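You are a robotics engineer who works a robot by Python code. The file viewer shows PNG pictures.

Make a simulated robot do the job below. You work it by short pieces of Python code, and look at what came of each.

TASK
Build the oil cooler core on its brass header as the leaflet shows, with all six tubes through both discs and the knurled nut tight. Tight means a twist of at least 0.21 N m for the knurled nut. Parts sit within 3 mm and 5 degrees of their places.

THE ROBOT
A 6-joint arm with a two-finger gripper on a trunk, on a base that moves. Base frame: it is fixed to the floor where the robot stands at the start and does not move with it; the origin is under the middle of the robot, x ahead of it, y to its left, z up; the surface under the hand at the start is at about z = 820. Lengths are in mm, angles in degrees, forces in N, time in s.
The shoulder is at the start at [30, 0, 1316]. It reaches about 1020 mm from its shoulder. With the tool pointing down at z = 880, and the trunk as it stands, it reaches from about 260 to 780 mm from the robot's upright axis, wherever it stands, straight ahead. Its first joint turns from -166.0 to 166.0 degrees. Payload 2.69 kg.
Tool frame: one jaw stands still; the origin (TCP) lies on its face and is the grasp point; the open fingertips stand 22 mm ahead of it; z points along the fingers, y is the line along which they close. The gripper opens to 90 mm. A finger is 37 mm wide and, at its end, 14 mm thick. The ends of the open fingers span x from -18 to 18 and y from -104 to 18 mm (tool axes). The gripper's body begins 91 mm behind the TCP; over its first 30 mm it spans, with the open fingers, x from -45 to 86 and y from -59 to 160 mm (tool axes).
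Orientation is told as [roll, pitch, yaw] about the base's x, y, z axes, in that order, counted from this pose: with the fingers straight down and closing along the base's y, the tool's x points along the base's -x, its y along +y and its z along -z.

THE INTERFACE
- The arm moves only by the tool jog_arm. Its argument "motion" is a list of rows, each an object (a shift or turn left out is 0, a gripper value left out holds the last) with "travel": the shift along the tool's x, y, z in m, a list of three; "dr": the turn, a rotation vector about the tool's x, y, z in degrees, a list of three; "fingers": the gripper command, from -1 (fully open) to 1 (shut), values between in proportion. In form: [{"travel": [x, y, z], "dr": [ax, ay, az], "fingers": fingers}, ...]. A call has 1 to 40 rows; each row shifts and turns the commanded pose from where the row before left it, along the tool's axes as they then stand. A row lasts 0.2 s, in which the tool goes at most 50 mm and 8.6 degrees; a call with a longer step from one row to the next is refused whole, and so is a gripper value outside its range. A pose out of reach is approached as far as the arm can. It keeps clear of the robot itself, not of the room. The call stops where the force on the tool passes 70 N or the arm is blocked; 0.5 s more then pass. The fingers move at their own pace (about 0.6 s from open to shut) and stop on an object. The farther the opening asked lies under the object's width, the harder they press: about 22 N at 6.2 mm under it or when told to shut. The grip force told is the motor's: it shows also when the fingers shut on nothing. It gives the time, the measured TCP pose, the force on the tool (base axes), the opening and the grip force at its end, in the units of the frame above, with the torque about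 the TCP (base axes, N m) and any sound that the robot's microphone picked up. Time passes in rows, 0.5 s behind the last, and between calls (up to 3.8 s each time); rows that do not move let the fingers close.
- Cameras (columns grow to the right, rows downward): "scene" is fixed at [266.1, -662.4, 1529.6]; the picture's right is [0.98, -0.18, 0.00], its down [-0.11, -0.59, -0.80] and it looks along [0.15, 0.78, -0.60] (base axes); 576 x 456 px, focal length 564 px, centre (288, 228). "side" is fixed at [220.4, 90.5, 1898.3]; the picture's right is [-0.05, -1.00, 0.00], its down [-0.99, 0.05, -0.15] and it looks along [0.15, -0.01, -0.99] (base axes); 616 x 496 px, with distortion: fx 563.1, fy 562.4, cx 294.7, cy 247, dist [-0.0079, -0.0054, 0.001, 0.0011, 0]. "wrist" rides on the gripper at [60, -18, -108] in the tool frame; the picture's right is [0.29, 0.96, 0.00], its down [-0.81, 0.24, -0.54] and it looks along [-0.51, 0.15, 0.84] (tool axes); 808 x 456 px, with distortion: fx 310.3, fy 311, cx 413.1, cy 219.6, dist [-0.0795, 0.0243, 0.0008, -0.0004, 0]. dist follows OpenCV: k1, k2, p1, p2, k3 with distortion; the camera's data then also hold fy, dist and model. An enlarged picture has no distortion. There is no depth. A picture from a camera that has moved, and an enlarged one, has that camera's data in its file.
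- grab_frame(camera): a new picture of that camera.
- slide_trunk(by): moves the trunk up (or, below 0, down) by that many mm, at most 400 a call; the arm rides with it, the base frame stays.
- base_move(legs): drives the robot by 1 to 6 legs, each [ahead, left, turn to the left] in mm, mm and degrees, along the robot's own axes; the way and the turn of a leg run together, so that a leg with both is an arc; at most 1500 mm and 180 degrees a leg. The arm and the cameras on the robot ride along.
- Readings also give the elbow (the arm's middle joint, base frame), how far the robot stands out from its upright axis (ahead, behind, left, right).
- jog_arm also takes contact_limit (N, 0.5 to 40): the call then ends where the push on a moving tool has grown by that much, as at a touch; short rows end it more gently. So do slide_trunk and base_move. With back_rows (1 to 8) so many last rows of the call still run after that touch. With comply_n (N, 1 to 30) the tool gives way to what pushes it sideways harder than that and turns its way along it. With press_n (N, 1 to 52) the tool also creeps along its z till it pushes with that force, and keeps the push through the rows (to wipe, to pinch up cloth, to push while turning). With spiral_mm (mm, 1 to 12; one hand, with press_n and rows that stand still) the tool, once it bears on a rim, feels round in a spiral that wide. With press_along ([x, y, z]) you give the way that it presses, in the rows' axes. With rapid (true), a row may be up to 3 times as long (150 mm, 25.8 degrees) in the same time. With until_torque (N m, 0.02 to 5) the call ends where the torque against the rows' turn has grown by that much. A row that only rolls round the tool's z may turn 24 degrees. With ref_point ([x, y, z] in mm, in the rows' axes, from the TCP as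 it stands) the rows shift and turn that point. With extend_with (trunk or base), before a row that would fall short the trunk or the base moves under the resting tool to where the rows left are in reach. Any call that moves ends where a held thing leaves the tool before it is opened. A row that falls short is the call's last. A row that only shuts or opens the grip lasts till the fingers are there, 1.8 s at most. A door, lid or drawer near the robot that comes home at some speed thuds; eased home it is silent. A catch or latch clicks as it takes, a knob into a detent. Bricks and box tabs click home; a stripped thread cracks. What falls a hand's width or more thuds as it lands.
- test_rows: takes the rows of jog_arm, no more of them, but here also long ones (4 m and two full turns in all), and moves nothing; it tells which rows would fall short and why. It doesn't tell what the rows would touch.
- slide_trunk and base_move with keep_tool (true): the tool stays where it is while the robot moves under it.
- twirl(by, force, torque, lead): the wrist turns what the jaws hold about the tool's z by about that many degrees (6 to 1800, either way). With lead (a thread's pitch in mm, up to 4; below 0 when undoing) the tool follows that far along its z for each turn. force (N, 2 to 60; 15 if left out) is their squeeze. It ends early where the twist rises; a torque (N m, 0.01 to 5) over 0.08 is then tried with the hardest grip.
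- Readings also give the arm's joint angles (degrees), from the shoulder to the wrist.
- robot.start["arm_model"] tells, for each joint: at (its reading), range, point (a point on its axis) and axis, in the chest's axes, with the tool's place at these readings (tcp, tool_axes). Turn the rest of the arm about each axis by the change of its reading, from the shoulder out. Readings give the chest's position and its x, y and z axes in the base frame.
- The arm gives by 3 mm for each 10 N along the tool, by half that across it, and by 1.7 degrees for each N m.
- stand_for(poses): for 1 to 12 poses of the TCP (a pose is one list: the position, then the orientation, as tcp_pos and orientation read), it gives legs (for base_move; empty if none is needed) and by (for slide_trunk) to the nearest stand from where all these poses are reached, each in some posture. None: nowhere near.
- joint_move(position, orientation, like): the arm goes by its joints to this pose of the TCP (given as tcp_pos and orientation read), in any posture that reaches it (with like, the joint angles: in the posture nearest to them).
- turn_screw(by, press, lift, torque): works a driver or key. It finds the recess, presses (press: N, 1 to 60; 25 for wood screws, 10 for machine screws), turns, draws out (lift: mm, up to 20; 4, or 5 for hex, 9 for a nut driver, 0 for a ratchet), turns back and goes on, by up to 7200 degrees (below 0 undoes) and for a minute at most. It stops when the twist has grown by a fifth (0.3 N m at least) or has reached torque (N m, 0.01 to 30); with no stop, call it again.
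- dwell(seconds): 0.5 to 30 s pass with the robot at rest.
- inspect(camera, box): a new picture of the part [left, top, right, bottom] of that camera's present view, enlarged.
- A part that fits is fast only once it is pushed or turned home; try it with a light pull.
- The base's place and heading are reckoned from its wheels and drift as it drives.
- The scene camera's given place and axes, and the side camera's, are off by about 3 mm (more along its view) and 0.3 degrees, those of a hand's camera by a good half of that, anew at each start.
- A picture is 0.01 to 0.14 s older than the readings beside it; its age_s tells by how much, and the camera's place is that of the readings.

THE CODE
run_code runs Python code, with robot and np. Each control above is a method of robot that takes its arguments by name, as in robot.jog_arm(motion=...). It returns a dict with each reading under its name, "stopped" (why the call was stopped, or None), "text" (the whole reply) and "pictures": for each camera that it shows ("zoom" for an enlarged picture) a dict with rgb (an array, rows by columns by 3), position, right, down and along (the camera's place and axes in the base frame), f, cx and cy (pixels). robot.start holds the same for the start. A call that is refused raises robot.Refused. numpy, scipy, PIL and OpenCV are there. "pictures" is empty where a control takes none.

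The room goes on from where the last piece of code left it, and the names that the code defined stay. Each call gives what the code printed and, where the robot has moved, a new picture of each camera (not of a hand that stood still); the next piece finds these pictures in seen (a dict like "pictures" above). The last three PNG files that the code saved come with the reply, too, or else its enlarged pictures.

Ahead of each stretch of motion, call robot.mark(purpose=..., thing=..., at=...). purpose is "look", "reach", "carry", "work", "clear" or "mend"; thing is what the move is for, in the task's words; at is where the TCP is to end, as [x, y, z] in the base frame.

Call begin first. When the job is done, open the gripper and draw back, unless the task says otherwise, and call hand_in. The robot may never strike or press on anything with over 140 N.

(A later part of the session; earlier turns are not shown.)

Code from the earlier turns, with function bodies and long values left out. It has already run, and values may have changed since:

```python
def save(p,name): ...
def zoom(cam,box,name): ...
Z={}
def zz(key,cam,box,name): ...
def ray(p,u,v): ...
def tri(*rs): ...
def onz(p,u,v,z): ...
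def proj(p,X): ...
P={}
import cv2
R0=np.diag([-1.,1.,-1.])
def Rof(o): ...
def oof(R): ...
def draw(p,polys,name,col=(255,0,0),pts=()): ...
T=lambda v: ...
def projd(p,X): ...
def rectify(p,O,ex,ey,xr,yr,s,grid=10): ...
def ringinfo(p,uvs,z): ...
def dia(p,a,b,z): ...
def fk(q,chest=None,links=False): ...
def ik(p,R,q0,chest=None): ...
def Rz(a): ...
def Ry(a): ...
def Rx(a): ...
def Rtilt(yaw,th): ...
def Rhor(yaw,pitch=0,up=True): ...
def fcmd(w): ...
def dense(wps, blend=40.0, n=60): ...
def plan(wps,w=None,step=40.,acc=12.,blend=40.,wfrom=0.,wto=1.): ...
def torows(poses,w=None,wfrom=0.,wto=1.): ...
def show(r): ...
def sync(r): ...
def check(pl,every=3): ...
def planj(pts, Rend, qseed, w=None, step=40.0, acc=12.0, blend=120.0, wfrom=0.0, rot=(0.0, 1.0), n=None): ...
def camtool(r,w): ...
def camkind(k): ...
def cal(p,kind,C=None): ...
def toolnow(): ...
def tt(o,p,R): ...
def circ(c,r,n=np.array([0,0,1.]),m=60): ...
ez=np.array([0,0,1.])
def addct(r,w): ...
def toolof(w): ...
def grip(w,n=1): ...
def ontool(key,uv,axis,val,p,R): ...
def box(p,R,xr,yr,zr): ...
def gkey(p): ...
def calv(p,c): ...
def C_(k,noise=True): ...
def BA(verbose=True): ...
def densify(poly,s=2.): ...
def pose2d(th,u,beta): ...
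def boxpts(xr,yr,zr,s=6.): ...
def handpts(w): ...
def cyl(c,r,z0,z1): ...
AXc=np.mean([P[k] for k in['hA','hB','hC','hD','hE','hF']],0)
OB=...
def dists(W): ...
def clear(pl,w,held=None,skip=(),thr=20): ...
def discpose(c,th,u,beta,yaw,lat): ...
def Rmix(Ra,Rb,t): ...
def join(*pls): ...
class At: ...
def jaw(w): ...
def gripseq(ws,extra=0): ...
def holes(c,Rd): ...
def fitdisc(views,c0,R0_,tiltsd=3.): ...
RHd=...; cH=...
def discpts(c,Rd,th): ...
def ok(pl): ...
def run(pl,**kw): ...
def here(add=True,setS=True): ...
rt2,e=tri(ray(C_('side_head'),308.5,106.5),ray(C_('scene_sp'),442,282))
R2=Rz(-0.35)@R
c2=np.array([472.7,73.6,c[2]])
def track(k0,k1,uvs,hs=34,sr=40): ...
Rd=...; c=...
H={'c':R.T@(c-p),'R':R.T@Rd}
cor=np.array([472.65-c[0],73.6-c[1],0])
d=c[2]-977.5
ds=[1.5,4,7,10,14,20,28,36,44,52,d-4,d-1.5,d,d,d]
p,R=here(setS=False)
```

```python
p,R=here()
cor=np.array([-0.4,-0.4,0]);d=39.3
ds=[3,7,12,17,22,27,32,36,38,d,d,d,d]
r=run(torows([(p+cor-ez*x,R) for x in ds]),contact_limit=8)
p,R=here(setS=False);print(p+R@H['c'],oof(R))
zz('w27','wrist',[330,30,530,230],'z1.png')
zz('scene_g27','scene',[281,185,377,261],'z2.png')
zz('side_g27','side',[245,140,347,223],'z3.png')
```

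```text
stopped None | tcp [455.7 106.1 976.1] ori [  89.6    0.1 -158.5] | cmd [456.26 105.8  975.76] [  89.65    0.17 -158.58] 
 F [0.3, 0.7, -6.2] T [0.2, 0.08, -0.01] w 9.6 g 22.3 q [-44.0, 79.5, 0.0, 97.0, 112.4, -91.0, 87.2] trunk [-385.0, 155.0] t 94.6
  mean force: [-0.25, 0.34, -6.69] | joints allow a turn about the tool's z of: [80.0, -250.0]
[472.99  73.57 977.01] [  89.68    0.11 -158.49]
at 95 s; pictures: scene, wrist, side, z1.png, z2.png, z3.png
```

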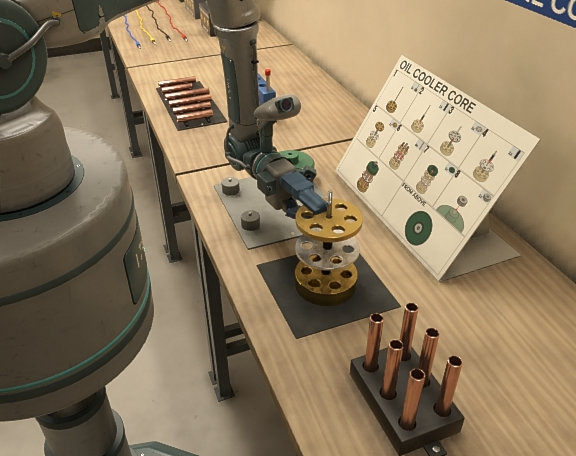

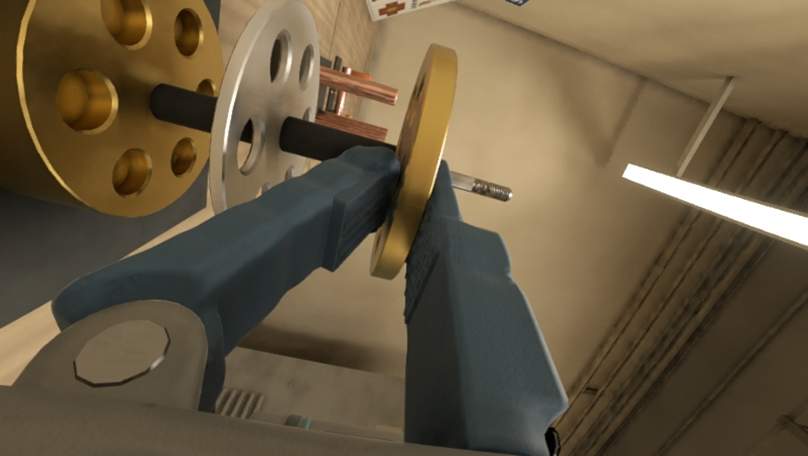

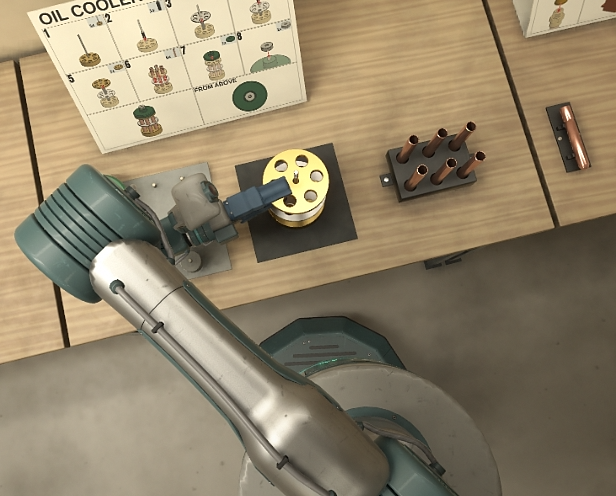

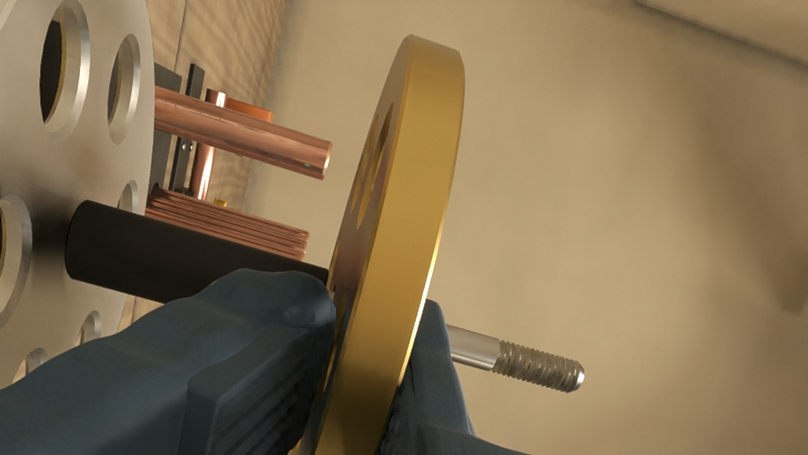

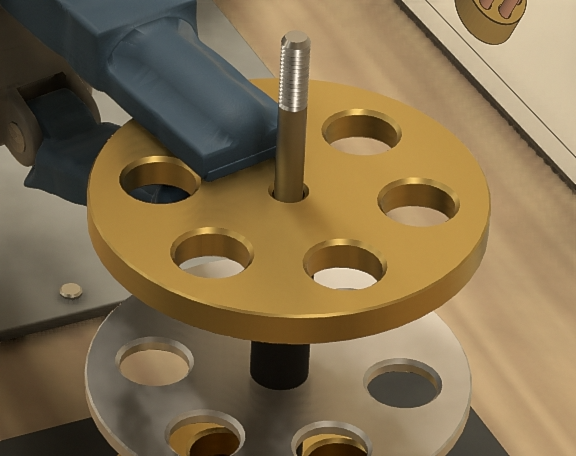

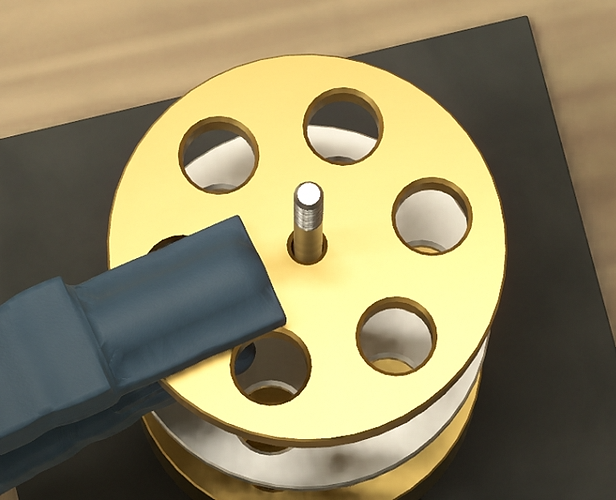

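```python
c,Rd=fitdisc({'side_g27':[(343,126.5),(218.5,155),(432.5,216),(396.5,336),(271,365.5)],'scene_g27':[(361.5,131.5),(419,201.5),(345,264),(212,252),(160,180)]},p+R@H['c'],R@H['R'])
p,R=here()
r=run(torows([(p-ez*x,R) for x in np.arange(.6,4.3,.6)]+[(p-ez*4.2,R)]*2),contact_limit=3.5)
p,R=here(setS=False);print(p+R@H['c'],oof(R))
```

```text
disc [472.73  73.67 976.75] xyz angles [  0.06   0.37 -79.07] rms 0.34
stopped stopped in row 7: the force on the tool changed by as much as was asked; the commanded pose now lies on the row's line, as far along as the tool got | tcp [457.2 106.7 973.7] ori [  89.9    0.3 -158.3] | cmd [457.2 106.7 973.7] [  89.9    0.3 -158.3] 
 F [-0.5, 0.0, -3.6] T [0.13, 0.05, 0.03] w 9.6 g 21.9 q [-44.1, 80.0, 0.0, 96.6, 112.5, -91.2, 87.2] trunk [-385.0, 155.0] t 96.5
  joints allow a turn about the tool's z of: [80.0, -260.0] | stopped in row 7: the force on the tool changed by as much as was asked; the commanded pose now lies on the row's line, as far along as the tool got
[473.47  73.5  974.87] [  89.85    0.21 -158.43]
at 96 s; pictures: scene, wrist, side
```

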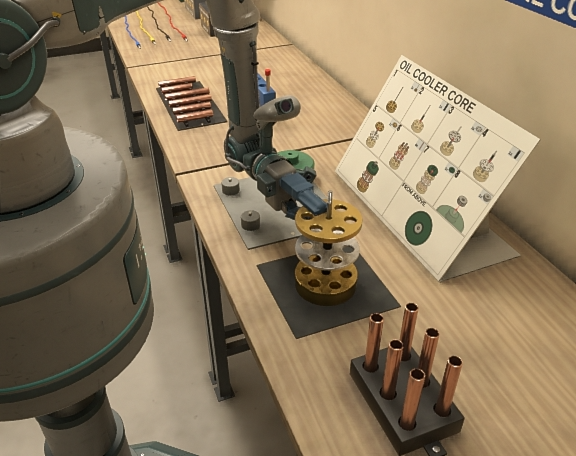

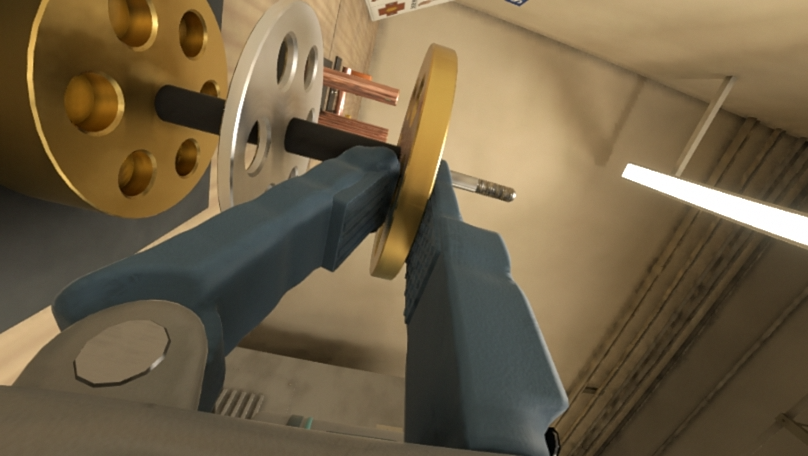

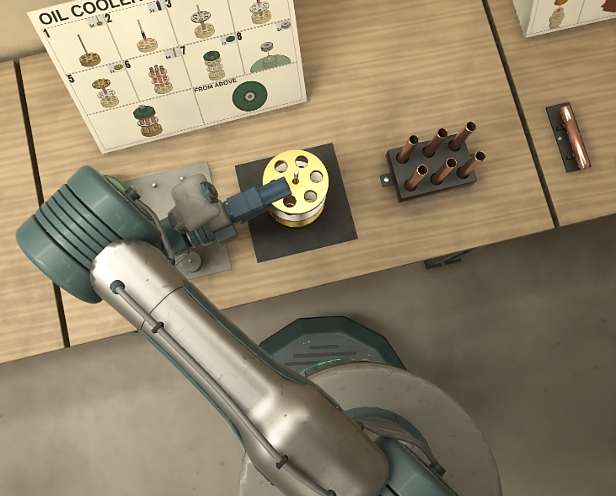

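```python
p,R=here()
end=p+ez*5-R[:,2]*56
robot.mark(purpose='clear',thing='brass disc',at=end.tolist())
r=run(gripseq([21]))
r=run(plan([(p+ez*5,R,3),(end,R)],step=20,acc=4))
zz('scene_g28','scene',[281,185,377,261],'z2.png')
zz('side_g28','side',[245,140,347,223],'z3.png')
zz('w28','wrist',[150,0,580,330],'z1.png')
```

```text
stopped None | tcp [457.7 106.3 973.7] ori [  90.     0.2 -158.3] | cmd [457.46 106.38 974.28] [  89.85    0.21 -158.43] 
 F [-0.6, 1.1, 1.6] T [-0.02, -0.03, 0.0] w 20.5 g 0.1 q [-44.0, 80.0, 0.0, 96.5, 112.3, -91.3, 87.1] trunk [-385.0, 155.0] t 97.6
  mean force: [-0.21, 0.21, -0.04] | joints allow a turn about the tool's z of: [80.0, -260.0]
stopped None | tcp [436.8 158.3 979. ] ori [  90.     0.2 -158.3] | cmd [436.88 158.46 979.43] [  89.85    0.21 -158.43] 
 F [-0.3, 0.3, -0.3] T [-0.01, -0.02, 0.0] w 20.5 g 0.1 q [-49.9, 80.0, 0.0, 92.7, 118.2, -93.4, 83.9] trunk [-385.0, 155.0] t 99.5
  joints allow a turn about the tool's z of: [80.0, -250.0]
at 99 s; pictures: scene, wrist, side, z2.png, z3.png, z1.png
```

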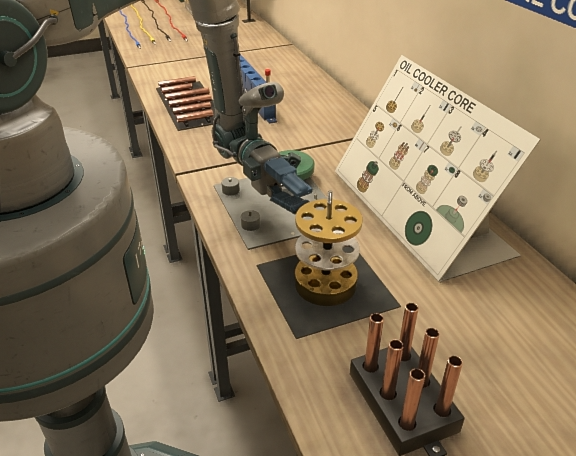

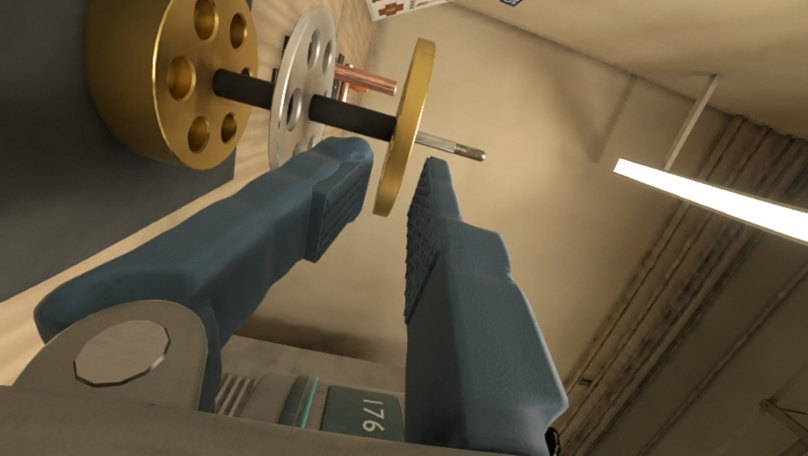

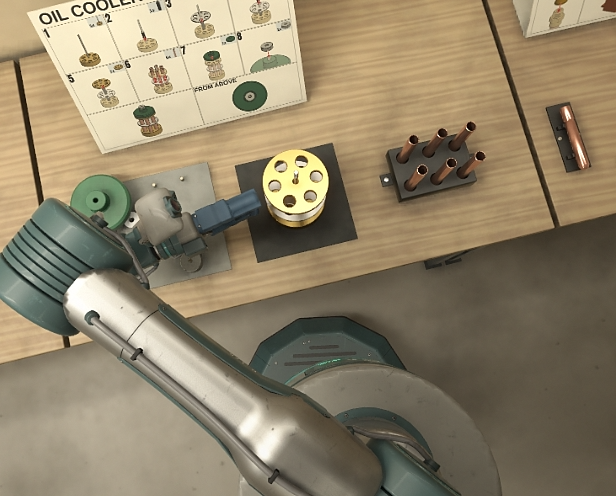

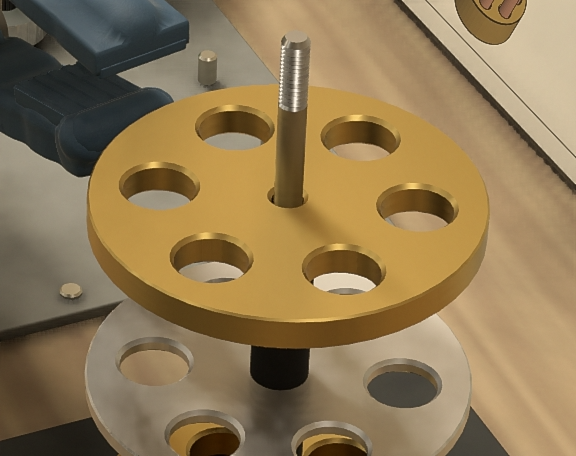

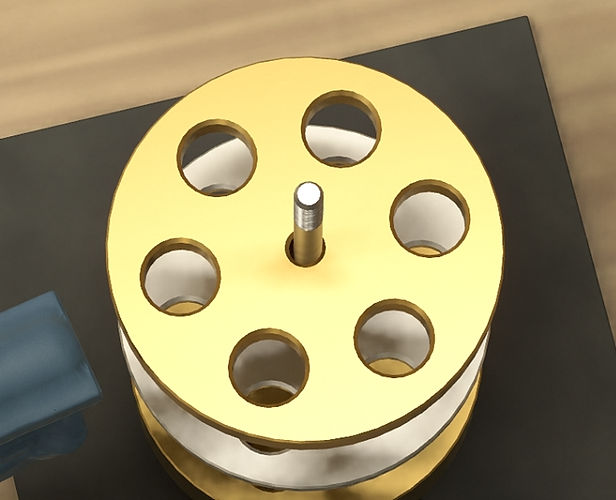

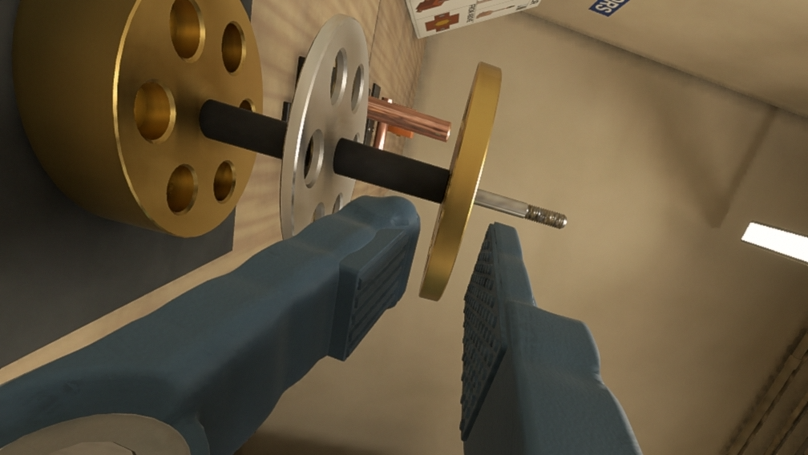

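```python
cB,RBd=fitdisc({'side_g28':[(341.5,128.5),(217,157.5),(429.5,218),(394.5,338),(269,367.5),(180.5,276.5)],'scene_g28':[(360.5,137),(418,206.5),(344,269),(211.5,257.5),(159.5,186),(234.5,126.5)]},np.array([472.6,73.6,975]),Rz(-19))
cW,RWd=fitdisc({'side_g20':[(340,137.5),(218,166),(182,283),(268.5,371),(391,341.5),(425.5,225)],'scene_g28':[(154.5,360),(402.5,382)]},np.array([472.6,73.6,912]),Rz(-19),.3)
OB['brassTop']=cyl(AXc,55.5,965,975.2)
HB=holes(cB,RBd)[1:];HW=holes(cW,RWd)[1:];HH=holes(cH,RHd)[1:]
print(np.c_[HB,HW-HB,HH-HB])
def Rv(yaw): return Rz(yaw)@R0
RT=9.15
def tubepose(k,yaw): return P[k]-Rv(yaw)@np.array([0,-RT+.2,-7.])
p,R=here()
yaw=-50;tg=tubepose('t6',yaw);pre=tg+Rv(yaw)[:,1]*5+ez*36
pl=planj([p+np.array([3,8,105.]),(500,-150,1075),pre],Rv(yaw),[26,40,0,100,0,35,26],w=31,wfrom=.5,blend=80,step=36,acc=9,n=26)
clear(pl,31,thr=30);check(pl,2)
```

```text
disc [472.73  74.21 974.53] xyz angles [  0.3   -0.08 -19.06] rms 0.3
disc [472.27  74.26 911.77] xyz angles [ -0.05  -0.02 -19.09] rms 0.38
[[ 506.76   62.46  974.58   -0.46    0.04  -62.79   -0.15   -0.62 -121.27]
 [ 499.92   97.8   974.72   -0.45    0.04  -62.97   -0.2    -0.63 -121.41]
 [ 465.9   109.56  974.67   -0.44    0.06  -62.93   -0.22   -0.68 -121.36]
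 [ 438.7    85.97  974.48   -0.45    0.07  -62.72   -0.18   -0.72 -121.17]
 [ 445.54   50.62  974.34   -0.47    0.07  -62.55   -0.14   -0.71 -121.03]
 [ 479.56   38.87  974.39   -0.48    0.05  -62.58   -0.12   -0.66 -121.08]]
rows 26 max step 24.1 8.5 near: {('fixed', 'brassTop'): (16.5, 0), ('jaw', 'brassTop'): (24.2, 2), ('jaw', 'rod'): (25.1, 10), ('fixed', 't5'): (20.0, 24), ('fixed', 't6'): (9.2, 25), ('jaw', 't6'): (20.0, 25), ('fixed', 't3'): (18.6, 25)}
0 [437. 159. 985.] [-50.  79.   0.  95. 117. -92.  83.] 0.0
2 [ 438.  161. 1015.] [-52.  71.   0. 106. 110. -86.  80.] 0.0
4 [ 441.  153. 1052.] [-51.  60.   0. 120. 100. -75.  75.] 0.0
6 [ 447.  130. 1075.] [-46.  50.   0. 130.  90. -65.  69.] 0.0
8 [ 454.   92. 1082.] [-38.  42.   0. 137.  79. -54.  64.] 0.0
10 [ 463.   45. 1081.] [-26.  37.   0. 140.  69. -44.  59.] 0.0
12 [ 472.   -2. 1079.] [-14.  33.   0. 140.  59. -33.  54.] 0.0
14 [ 481.  -50. 1078.] [ -2.  31.   0. 139.  49. -23.  48.] 0.0
16 [ 490.  -96. 1075.] [  8.  31.   0. 135.  38. -12.  43.] 0.0
18 [ 498. -139. 1064.] [ 17.  34.   0. 128.  28.  -2.  38.] 0.0
20 [ 506. -179. 1043.] [ 22.  39.   0. 120.  18.   9.  33.] 0.0
22 [ 512. -214. 1012.] [ 25.  45.   0. 110.   8.  19.  27.] 0.0
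24 [ 517. -235.  991.] [ 26.  50.   0. 103.   1.  26.  24.] 0.0
25 [ 517. -239.  987.] [ 27.  51.   0. 102.   0.  27.  23.] 0.0
every row is in reach
at 99 s; pictures: scene, wrist, side
```

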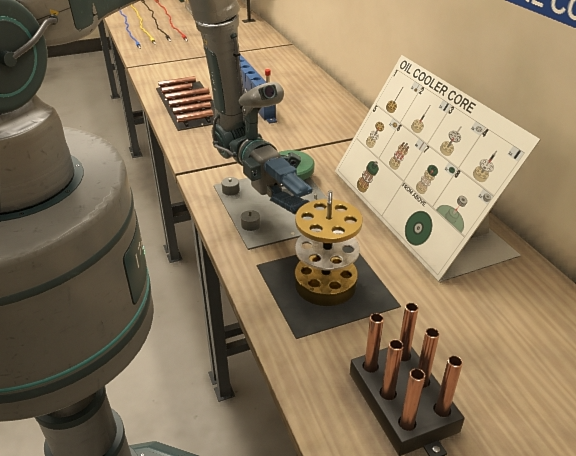

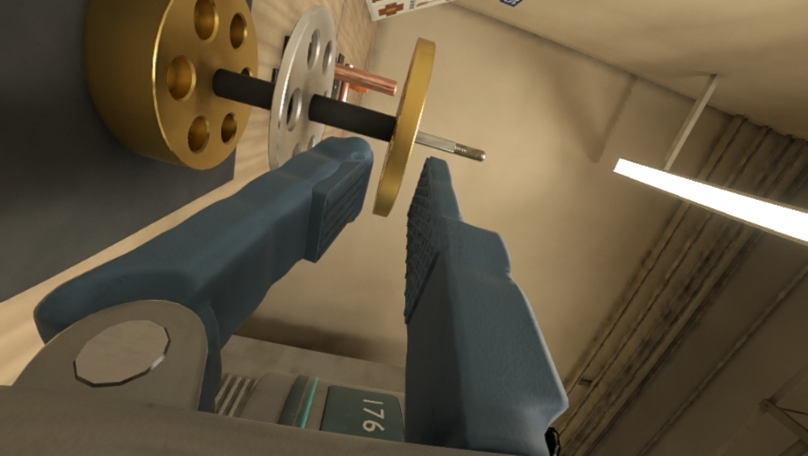

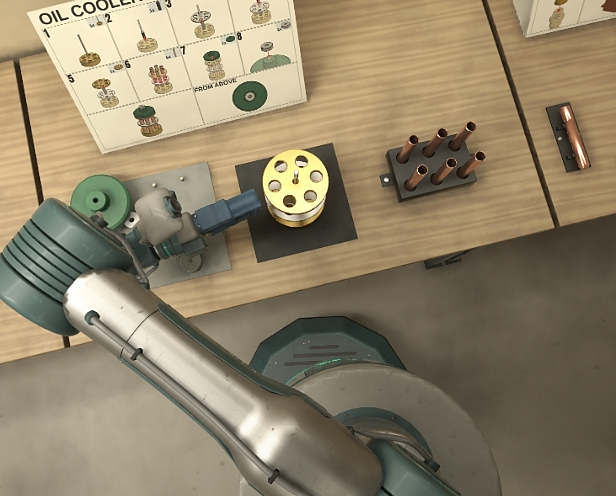

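```python
pl=planj([p+np.array([3,8,105.]),(500,-150,1075),pre],Rv(yaw),[26,40,0,100,0,35,26],w=31,wfrom=.5,blend=80,step=36,acc=9,n=28)
t=ok(pl);print(t)
if t.startswith('every'):
    robot.mark(purpose='reach',thing='tube',at=tg.tolist())
    r=run(pl)
    p,R=here(setS=False);print(p-pre,oof(R))
    zz('w29','wrist',[290,20,640,260],'z1.png')
    draw(C_('w29'),[circ(P['t%d'%i],RT) for i in range(1,7)]+[circ(P['t6']-ez*102,RT)],'z1.png')
```

```text
every row is in reach
stopped None | tcp [ 519.9 -239.1  984.6] ori [  0.2   0.2 -50.2] | cmd [ 517.46 -239.14  986.89] [  0.   0. -50.] 
 F [0.6, -0.3, -0.6] T [0.01, -0.01, 0.04] w 30.8 g 0.1 q [26.2, 50.6, 0.0, 103.1, 0.6, 26.2, 23.4] trunk [-385.0, 155.0] t 106.2
  joints allow a turn about the tool's z of: [150.0, -190.0]
[ 1.73  0.69 -2.1 ] [  0.18   0.2  -50.25]
at 106 s; pictures: scene, wrist, side, z1.png
```

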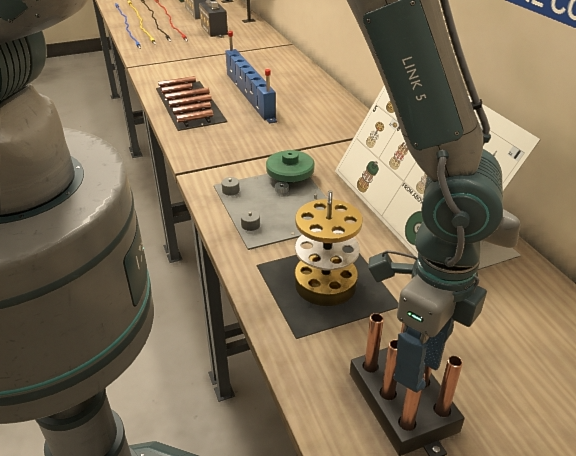

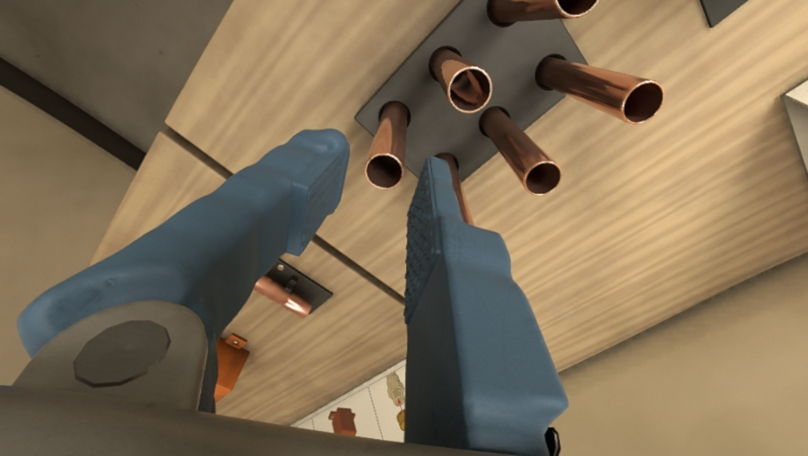

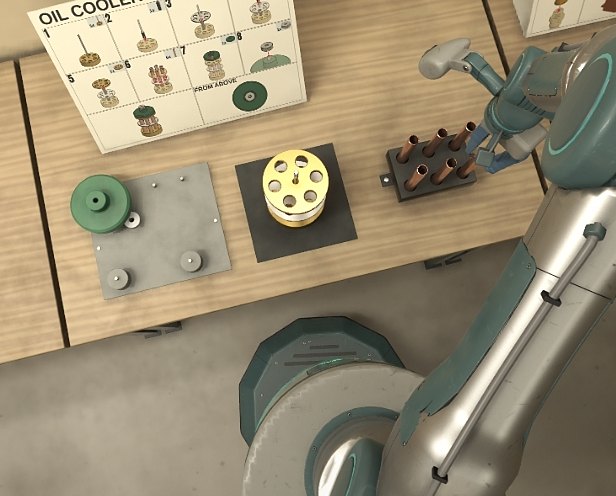

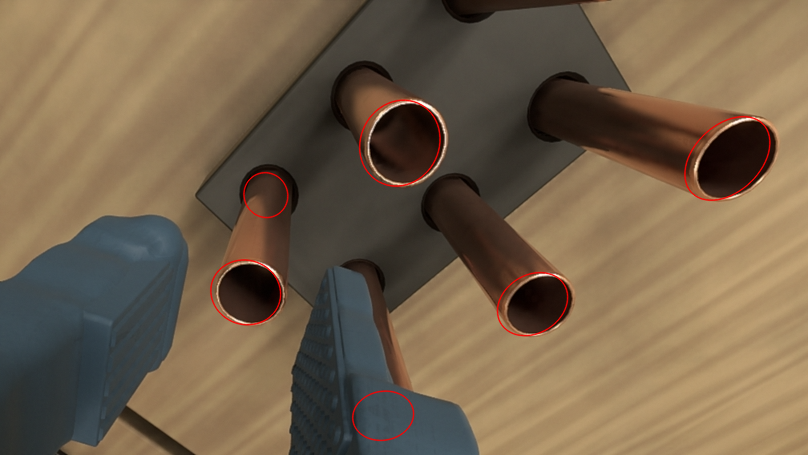

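```python
from scipy.ndimage import map_coordinates,gaussian_filter
def ringfit(key,c,r1,r2,rng=4.,absval=False,mask=None,m=72):
    cam=C_(key,False);g=gaussian_filter(np.asarray(cam['rgb']).astype(float),(0.7,0.7,0))
    A=circ(c,r1,m=m)[:-1];B=circ(c,r2,m=m)[:-1]
    if mask is not None: k=mask(A);A=A[k];B=B[k]
    best=np.zeros(3)
    for rg,stp in((rng,.3),(.4,.08)):
        o=np.arange(-rg,rg+1e-6,stp);D=np.array([(a,b,0) for a in o for b in o])+best
        def val(X):
            uv=proj(cam,X[None]+D[:,None])-.5;return np.stack([map_coordinates(g[...,i],[uv[...,1],uv[...,0]],order=1,mode='nearest') for i in range(3)],-1)
        d=val(A)-val(B)
        sc=np.sqrt(np.linalg.norm(d,axis=-1)).mean(1) if absval else np.clip(d.mean(-1),-60,60).mean(1)
        best=D[np.argmax(sc)]
    return np.array(c)+best,sc.max()
def tube_rel(k,key):
    c,sc=ringfit(key,P[k],8.7,7.6);pc,Rc=toolof(Z[key]);rel=Rc.T@(c-pc)
    draw(C_(key,False),[circ(c,RT)],'z1.png');print(k,'seen off',c-P[k],'score',round(sc,1),'in tool',rel);return rel
def grasp_tube(rel,yaw):
    p,R=here();c=p+R@rel;R2=Rv(yaw)
    tg=c-R2@np.array([0,-RT+.1,-7.5])
    r=run(plan([(tg+R2[:,1]*3+ez*10,R2,7),(tg,R2)],step=14,acc=5))
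    if r['stopped']: return False
    zz('wt','wrist',[300,60,520,260],'z2.png');pc,Rc=toolof(Z['wt']);c2,sc=ringfit('wt',c,8.7,7.6);rel=Rc.T@(c2-pc);print('before shut',rel,round(sc,1))
    if not(-11.8<rel[1]<-7 and abs(rel[0])<4 and rel[2]<-4): return False
    r=run(gripseq([0]));return True
rel=tube_rel('t6','w29')
print(grasp_tube(rel,yaw))
zz('w30','wrist',[300,60,520,260],'z3.png')
```

```text
t6 seen off [1.1 0.8 0. ] score 60.0 in tool [ -0.45 -14.34  27.  ]
stopped None | tcp [ 513.6 -242.7  948.7] ori [  0.3   0.3 -49.7] | cmd [ 515.39 -242.02  950.23] [  0.   0. -50.] 
 F [0.1, -0.5, -0.7] T [0.0, -0.02, -0.01] w 30.8 g 0.1 q [26.7, 54.7, 0.0, 102.1, 0.8, 23.2, 22.2] trunk [-385.0, 155.0] t 107.5
  joints allow a turn about the tool's z of: [150.0, -190.0]
before shut [-1.1  -8.53 -8.23] 56.5
stopped None | tcp [ 513.4 -242.7  948.3] ori [ -0.2   0.  -49.8] | cmd [ 515.39 -242.02  950.23] [  0.   0. -50.] 
 F [-0.9, -0.2, 0.3] T [0.02, -0.03, 0.01] w 18.0 g 21.9 q [26.6, 54.8, 0.0, 102.1, -0.3, 23.0, 23.4] trunk [-385.0, 155.0] t 108.3
  mean force: [-0.18, 0.18, -0.16] | joints allow a turn about the tool's z of: [150.0, -190.0]
True
at 108 s; pictures: scene, wrist, side, z1.png, z2.png, z3.png
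```

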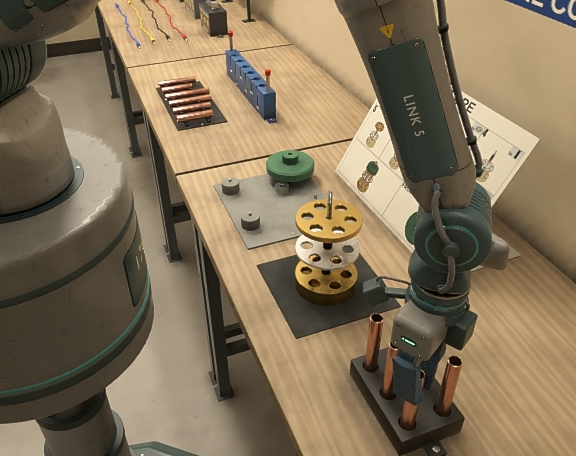

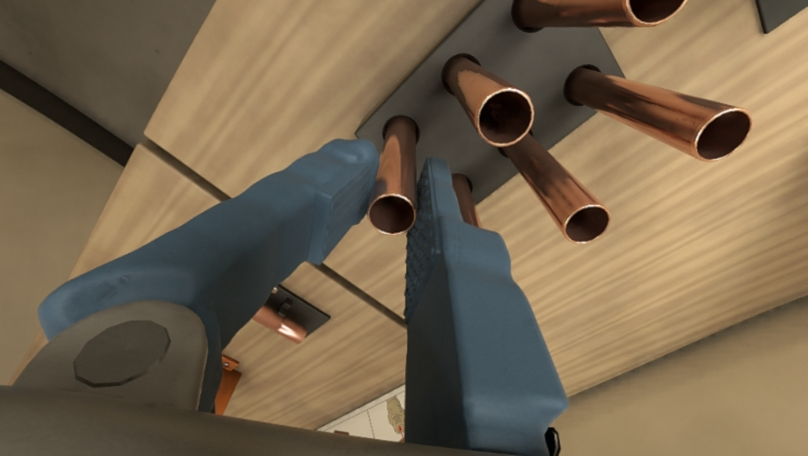

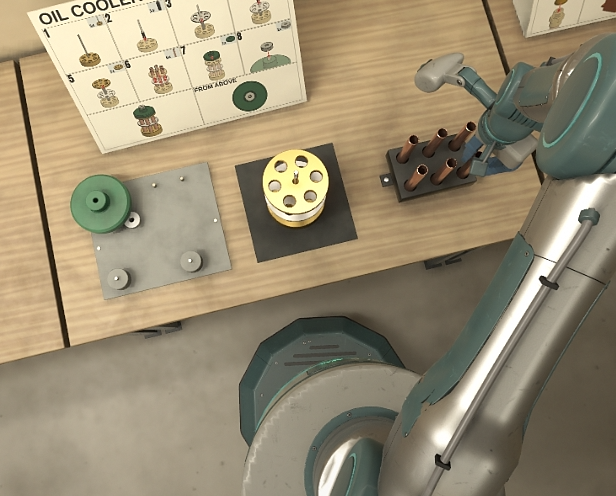

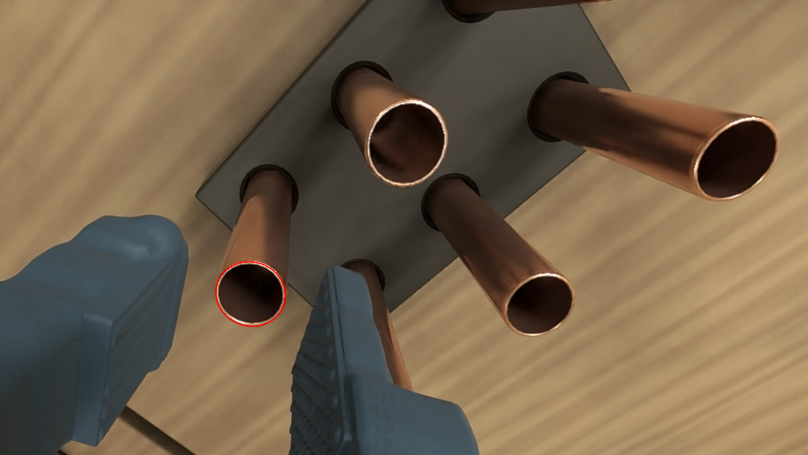

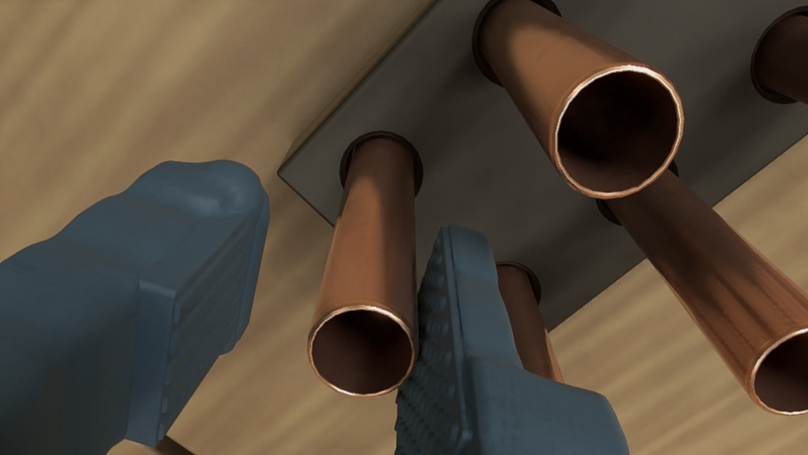

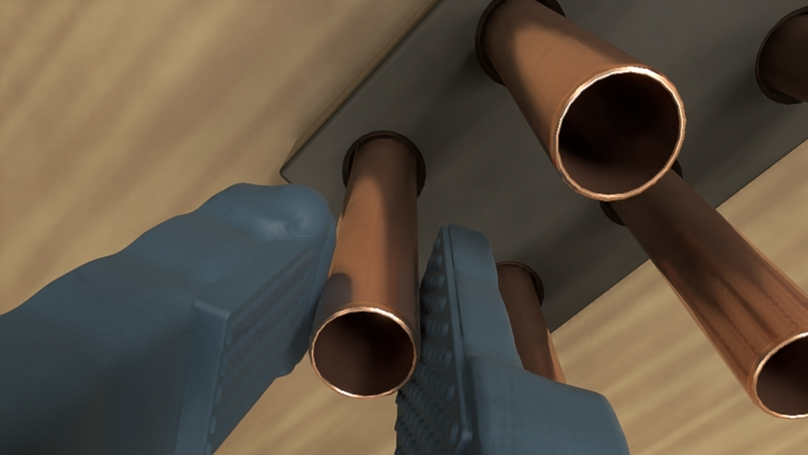

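```python
HOLE=dict(zip('FEDCBA',(HB*0.6+np.c_[HW[:,:2],HB[:,2]]*0.4)))
LT=132.
def held_tube(k,key):
    c,sc=ringfit(key,P[k],8.7,7.6);pc,Rc=toolof(Z[key]);p,R=here()
    H.clear();H['top']=Rc.T@(c-pc);H['ax']=R.T@ez;H['bot']=H['top']-H['ax']*LT;print('held',H['top'],H['ax']*57.3)
def carry_tube(k,h,yaw,via,gap=10.,go=True):
    OB.pop(k,None);p,R=here()
    y0=oof(R)[2];R2=Rz(yaw-y0)@R
    tg=HOLE[h]+ez*gap-R2@H['bot']
    wps=[(p+ez*158,Rmix(R,R2,.1),32)]
    for i,v in enumerate(via):
        Ri=Rmix(R,R2,.85 if i==len(via)-1 else .6);wps.append((np.array(v,float)-Ri@H['bot'],Ri,40))
    pl=plan(wps+[(tg,R2)],step=40,acc=8)
    held=np.concatenate([circ(H['top']-H['ax']*d,RT,m=12) for d in np.linspace(0,LT+3,28)])
    clear(pl,18,held,thr=25)
    if go:
        robot.mark(purpose='carry',thing='tube',at=(tg-ez*(gap+100)).tolist())
        r=run(pl);p,R=here(setS=False);print('bottom - hole',p+R@H['bot']-HOLE[h],'lean',R@H['ax']*57.3)
    return pl
held_tube('t6','w30')
pl=carry_tube('t6','D',-54,[(428,70,998)],go=False)
```

```text
held [-1.15 -8.16 -8.51] [ -0.    -0.16 -57.3 ]
rows 18 max step 38.8 0.4 near: {('fixed', 't3'): (21.3, 0), ('fixed', 't5'): (20.2, 0), ('held', 'table'): (3.5, 0), ('held', 't5'): (22.1, 6), ('held', 'brassTop'): (6.4, 17), ('held', 'rod'): (16.0, 15), ('held', 's1'): (23.6, 16)}
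at 108 s; pictures: none, as the robot has not moved
```

```python
pl=carry_tube('t6','D',-54,[(424,72,1000)])
def look_tube(h):
    p,R=here(setS=False)
    zz('wh','wrist',[330,50,465,160],'z1.png');pc,Rc=toolof(Z['wh'])
    draw(C_('wh',False),[circ(HOLE[h],11.3),circ(pc+Rc@H['bot'],RT)[:]],'z1.png')
    zz('scene_h','scene',[281,170,377,246],'z2.png')
    draw(C_('scene_h'),[circ(HOLE[h],11.3),circ(p+R@H['bot'],RT)],'z2.png')
look_tube('D')
zz('scene_h2','scene',[250,90,420,250],'z3.png')
```

```text
rows 18 max step 39.1 0.4 near: {('fixed', 't3'): (21.3, 0), ('fixed', 't5'): (20.2, 0), ('held', 'table'): (3.5, 0), ('held', 't5'): (22.1, 6), ('held', 'brassTop'): (6.4, 17), ('held', 'rod'): (18.1, 16), ('held', 's1'): (24.4, 16)}
stopped None | tcp [ 470.8  114.4 1109.9] ori [  0.    0.2 -54.1] | cmd [ 471.63  115.29 1108.14] [ -0.16  -0.   -54.  ] 
 F [0.3, 0.2, -0.4] T [0.03, -0.04, -0.05] w 18.0 g 21.4 q [-14.4, 28.7, 0.0, 121.1, 0.3, 30.0, 68.1] trunk [-385.0, 155.0] t 112.9
  joints allow a turn about the tool's z of: [100.0, -240.0]
bottom - hole [-1.08 -1.22 11.33] lean [-0.   -0.19 57.3 ]
at 113 s; pictures: scene, wrist, side, z1.png, z2.png, z3.png
```

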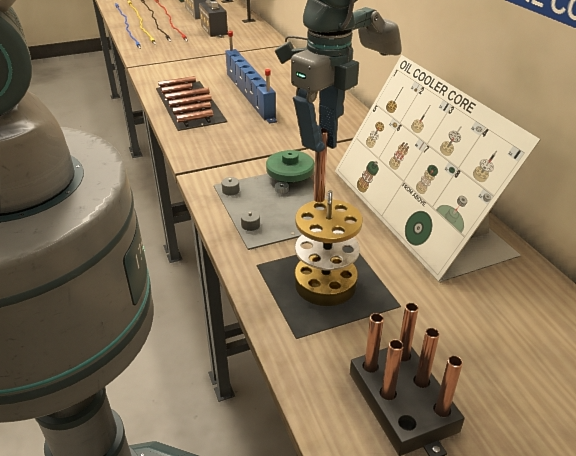

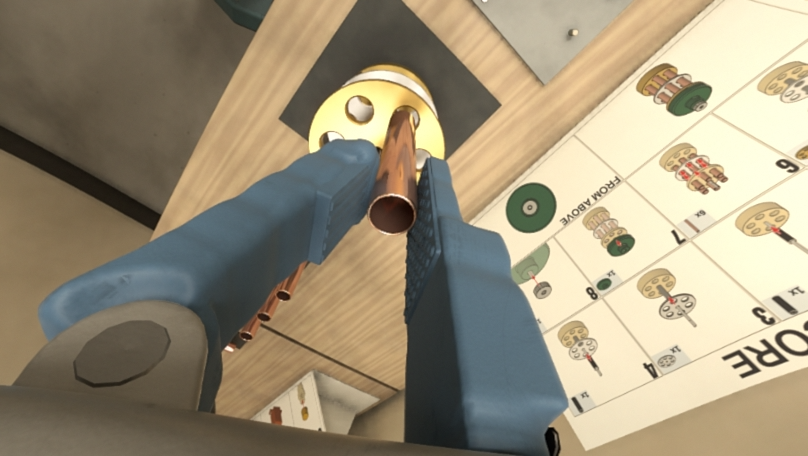

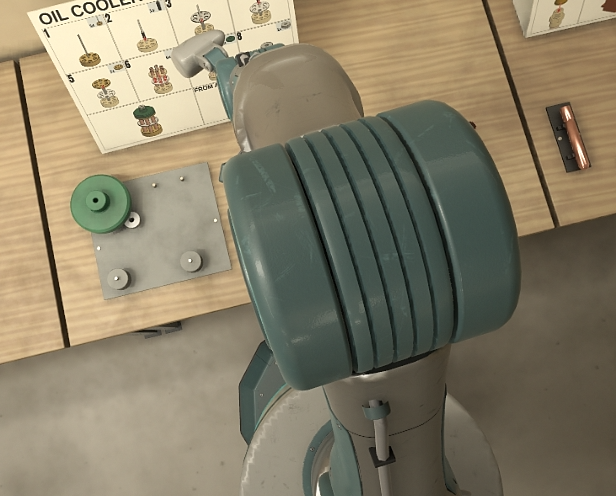

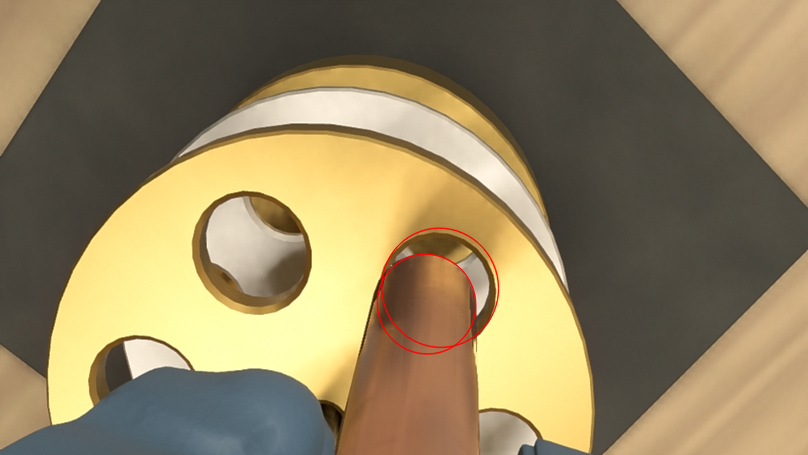

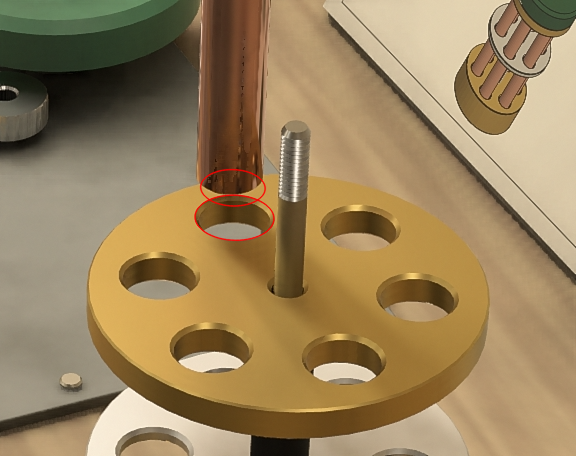

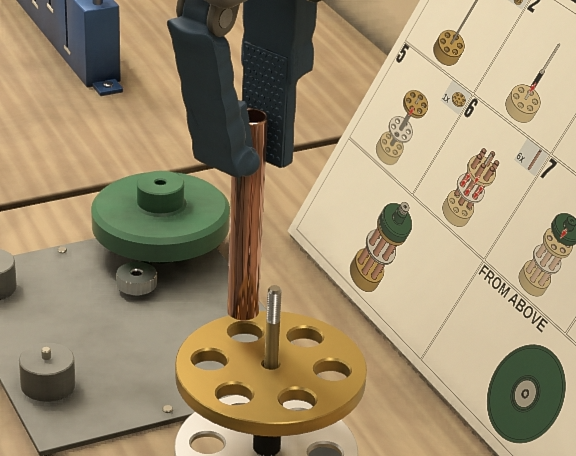

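```python
HBd=dict(zip('FEDCBA',HB))
cC,sc=ringfit('wh',HBd['C'],11.7,10.9);print(cC-HBd['C'],sc)
dD=onz(C_('wh',False),437.5,292,HBd['D'][2])-HBd['D'];print(dD)
cam=C_('wh',False);cam['position']=cam['position']-(cC-HBd['C'])
pc,Rc=toolof(Z['wh']);uvb=proj(C_('wh',False),pc+Rc@H['bot']);uvt=proj(C_('wh',False),pc+Rc@H['top'])
b,e=tri(ray(cam,*uvb),ray(C_('scene_h'),229.5,175.5));print('bottom',b-HOLE['D'],e)
t_,e=tri(ray(cam,*uvt),ray(C_('scene_h2'),249,118));print('top',t_-HOLE['D'],e,t_-b)
print(Rc.T@(b-(pc-(cC-HBd['C']))),H['bot'])
```

```text
[ 0.5  -1.08  0.  ] 59.99786082005365
[ 0.06 -0.68  0.  ]
bottom [-2.15 -0.21 14.7 ] [0.34981103455758944, 0.3498110345577391]
top [ -2.28  -0.89 143.54] [0.225535538473416, 0.2255355384734674] [ -0.13  -0.68 128.83]
[ -0.41  -7.7  119.78] [ -1.14  -7.79 123.49]
at 113 s; pictures: none, as the robot has not moved
```

```python
LT=128.6
def insert_tube(cor,zend=999.5,first=True,lim=7):
    p,R=here();d=p[2]-zend;cor=np.r_[cor[:2],0]
    ds=([3,7,11,14,17,20] if first else [2,5]);ds+=list(np.linspace(ds[-1],d-3,int((d-ds[-1])/9)+2)[1:])+[d]
    r=run(torows([(p+cor-ez*x,R) for x in ds]+[(p+cor-ez*d,R)]*2),contact_limit=lim)
    p,R=here(setS=False);print(p,oof(R))
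    zz('wi','wrist',[250,0,580,300],'z1.png');zz('scene_i','scene',[255,175,405,315],'z2.png')
    return r
r=insert_tube(np.array([2.0,0.5]))
```

```text
stopped None | tcp [473.5 114.1 999.5] ori [  0.    0.1 -54.1] | cmd [472.54 114.16 999.5 ] [ -0.05   0.15 -54.  ] 
 F [0.3, -0.1, -1.0] T [-0.02, -0.02, 0.03] w 18.0 g 21.8 q [-14.4, 43.1, 0.0, 119.7, 0.4, 17.1, 68.1] trunk [-385.0, 155.0] t 118.4
  mean force: [-0.21, -0.15, -0.84] | joints allow a turn about the tool's z of: [100.0, -240.0]
[473.46 114.43 999.52] [  0.     0.06 -54.02]
at 118 s; pictures: scene, wrist, side, z1.png, z2.png
```

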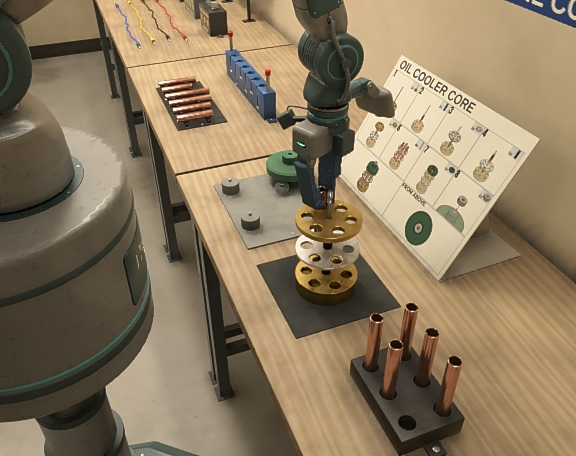

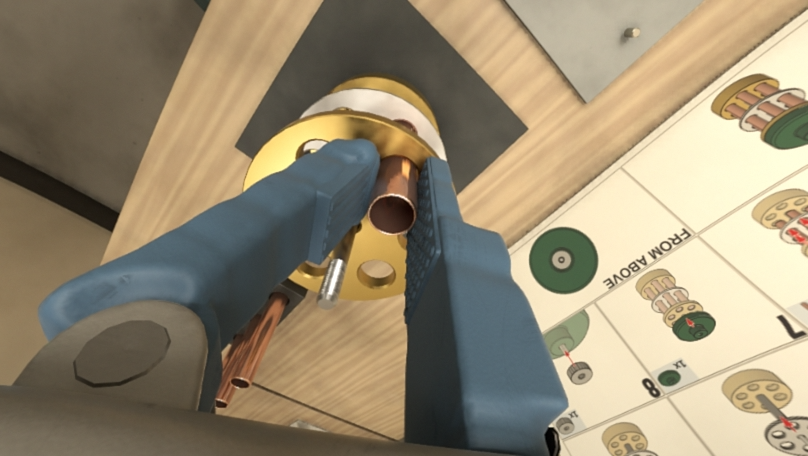

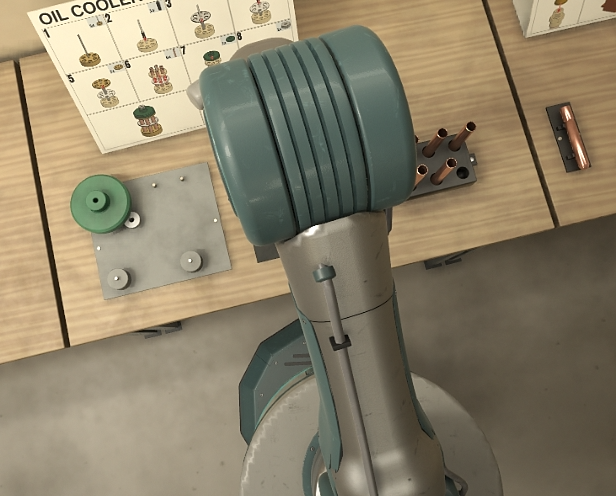

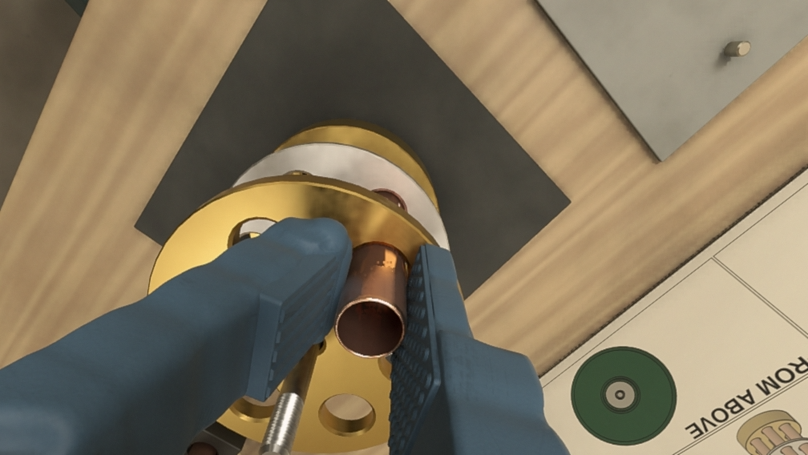

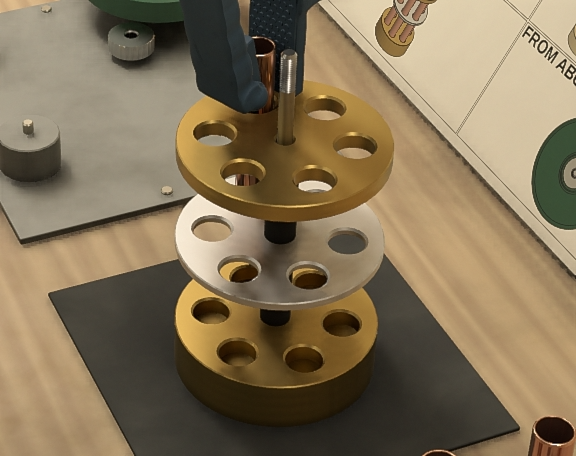

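```python
p,R=here()
robot.mark(purpose='clear',thing='tube',at=p.tolist())
r=run(gripseq([24]))
zz('wi','wrist',[300,80,500,260],'z1.png');zz('scene_i','scene',[255,175,405,315],'z2.png')
```

```text
stopped None | tcp [ 472.2  114.7 1001.1] ori [ -0.1   0.1 -54.1] | cmd [473.46 114.43 999.52] [  0.     0.06 -54.02] 
 F [-0.3, 0.4, -0.1] T [-0.01, -0.02, 0.0] w 23.9 g 0.1 q [-14.4, 43.0, 0.0, 119.7, 0.3, 17.3, 68.1] trunk [-385.0, 155.0] t 119.2
  mean force: [-0.09, 0.13, -0.3] | joints allow a turn about the tool's z of: [100.0, -240.0]
at 119 s; pictures: scene, wrist, side, z1.png, z2.png
```

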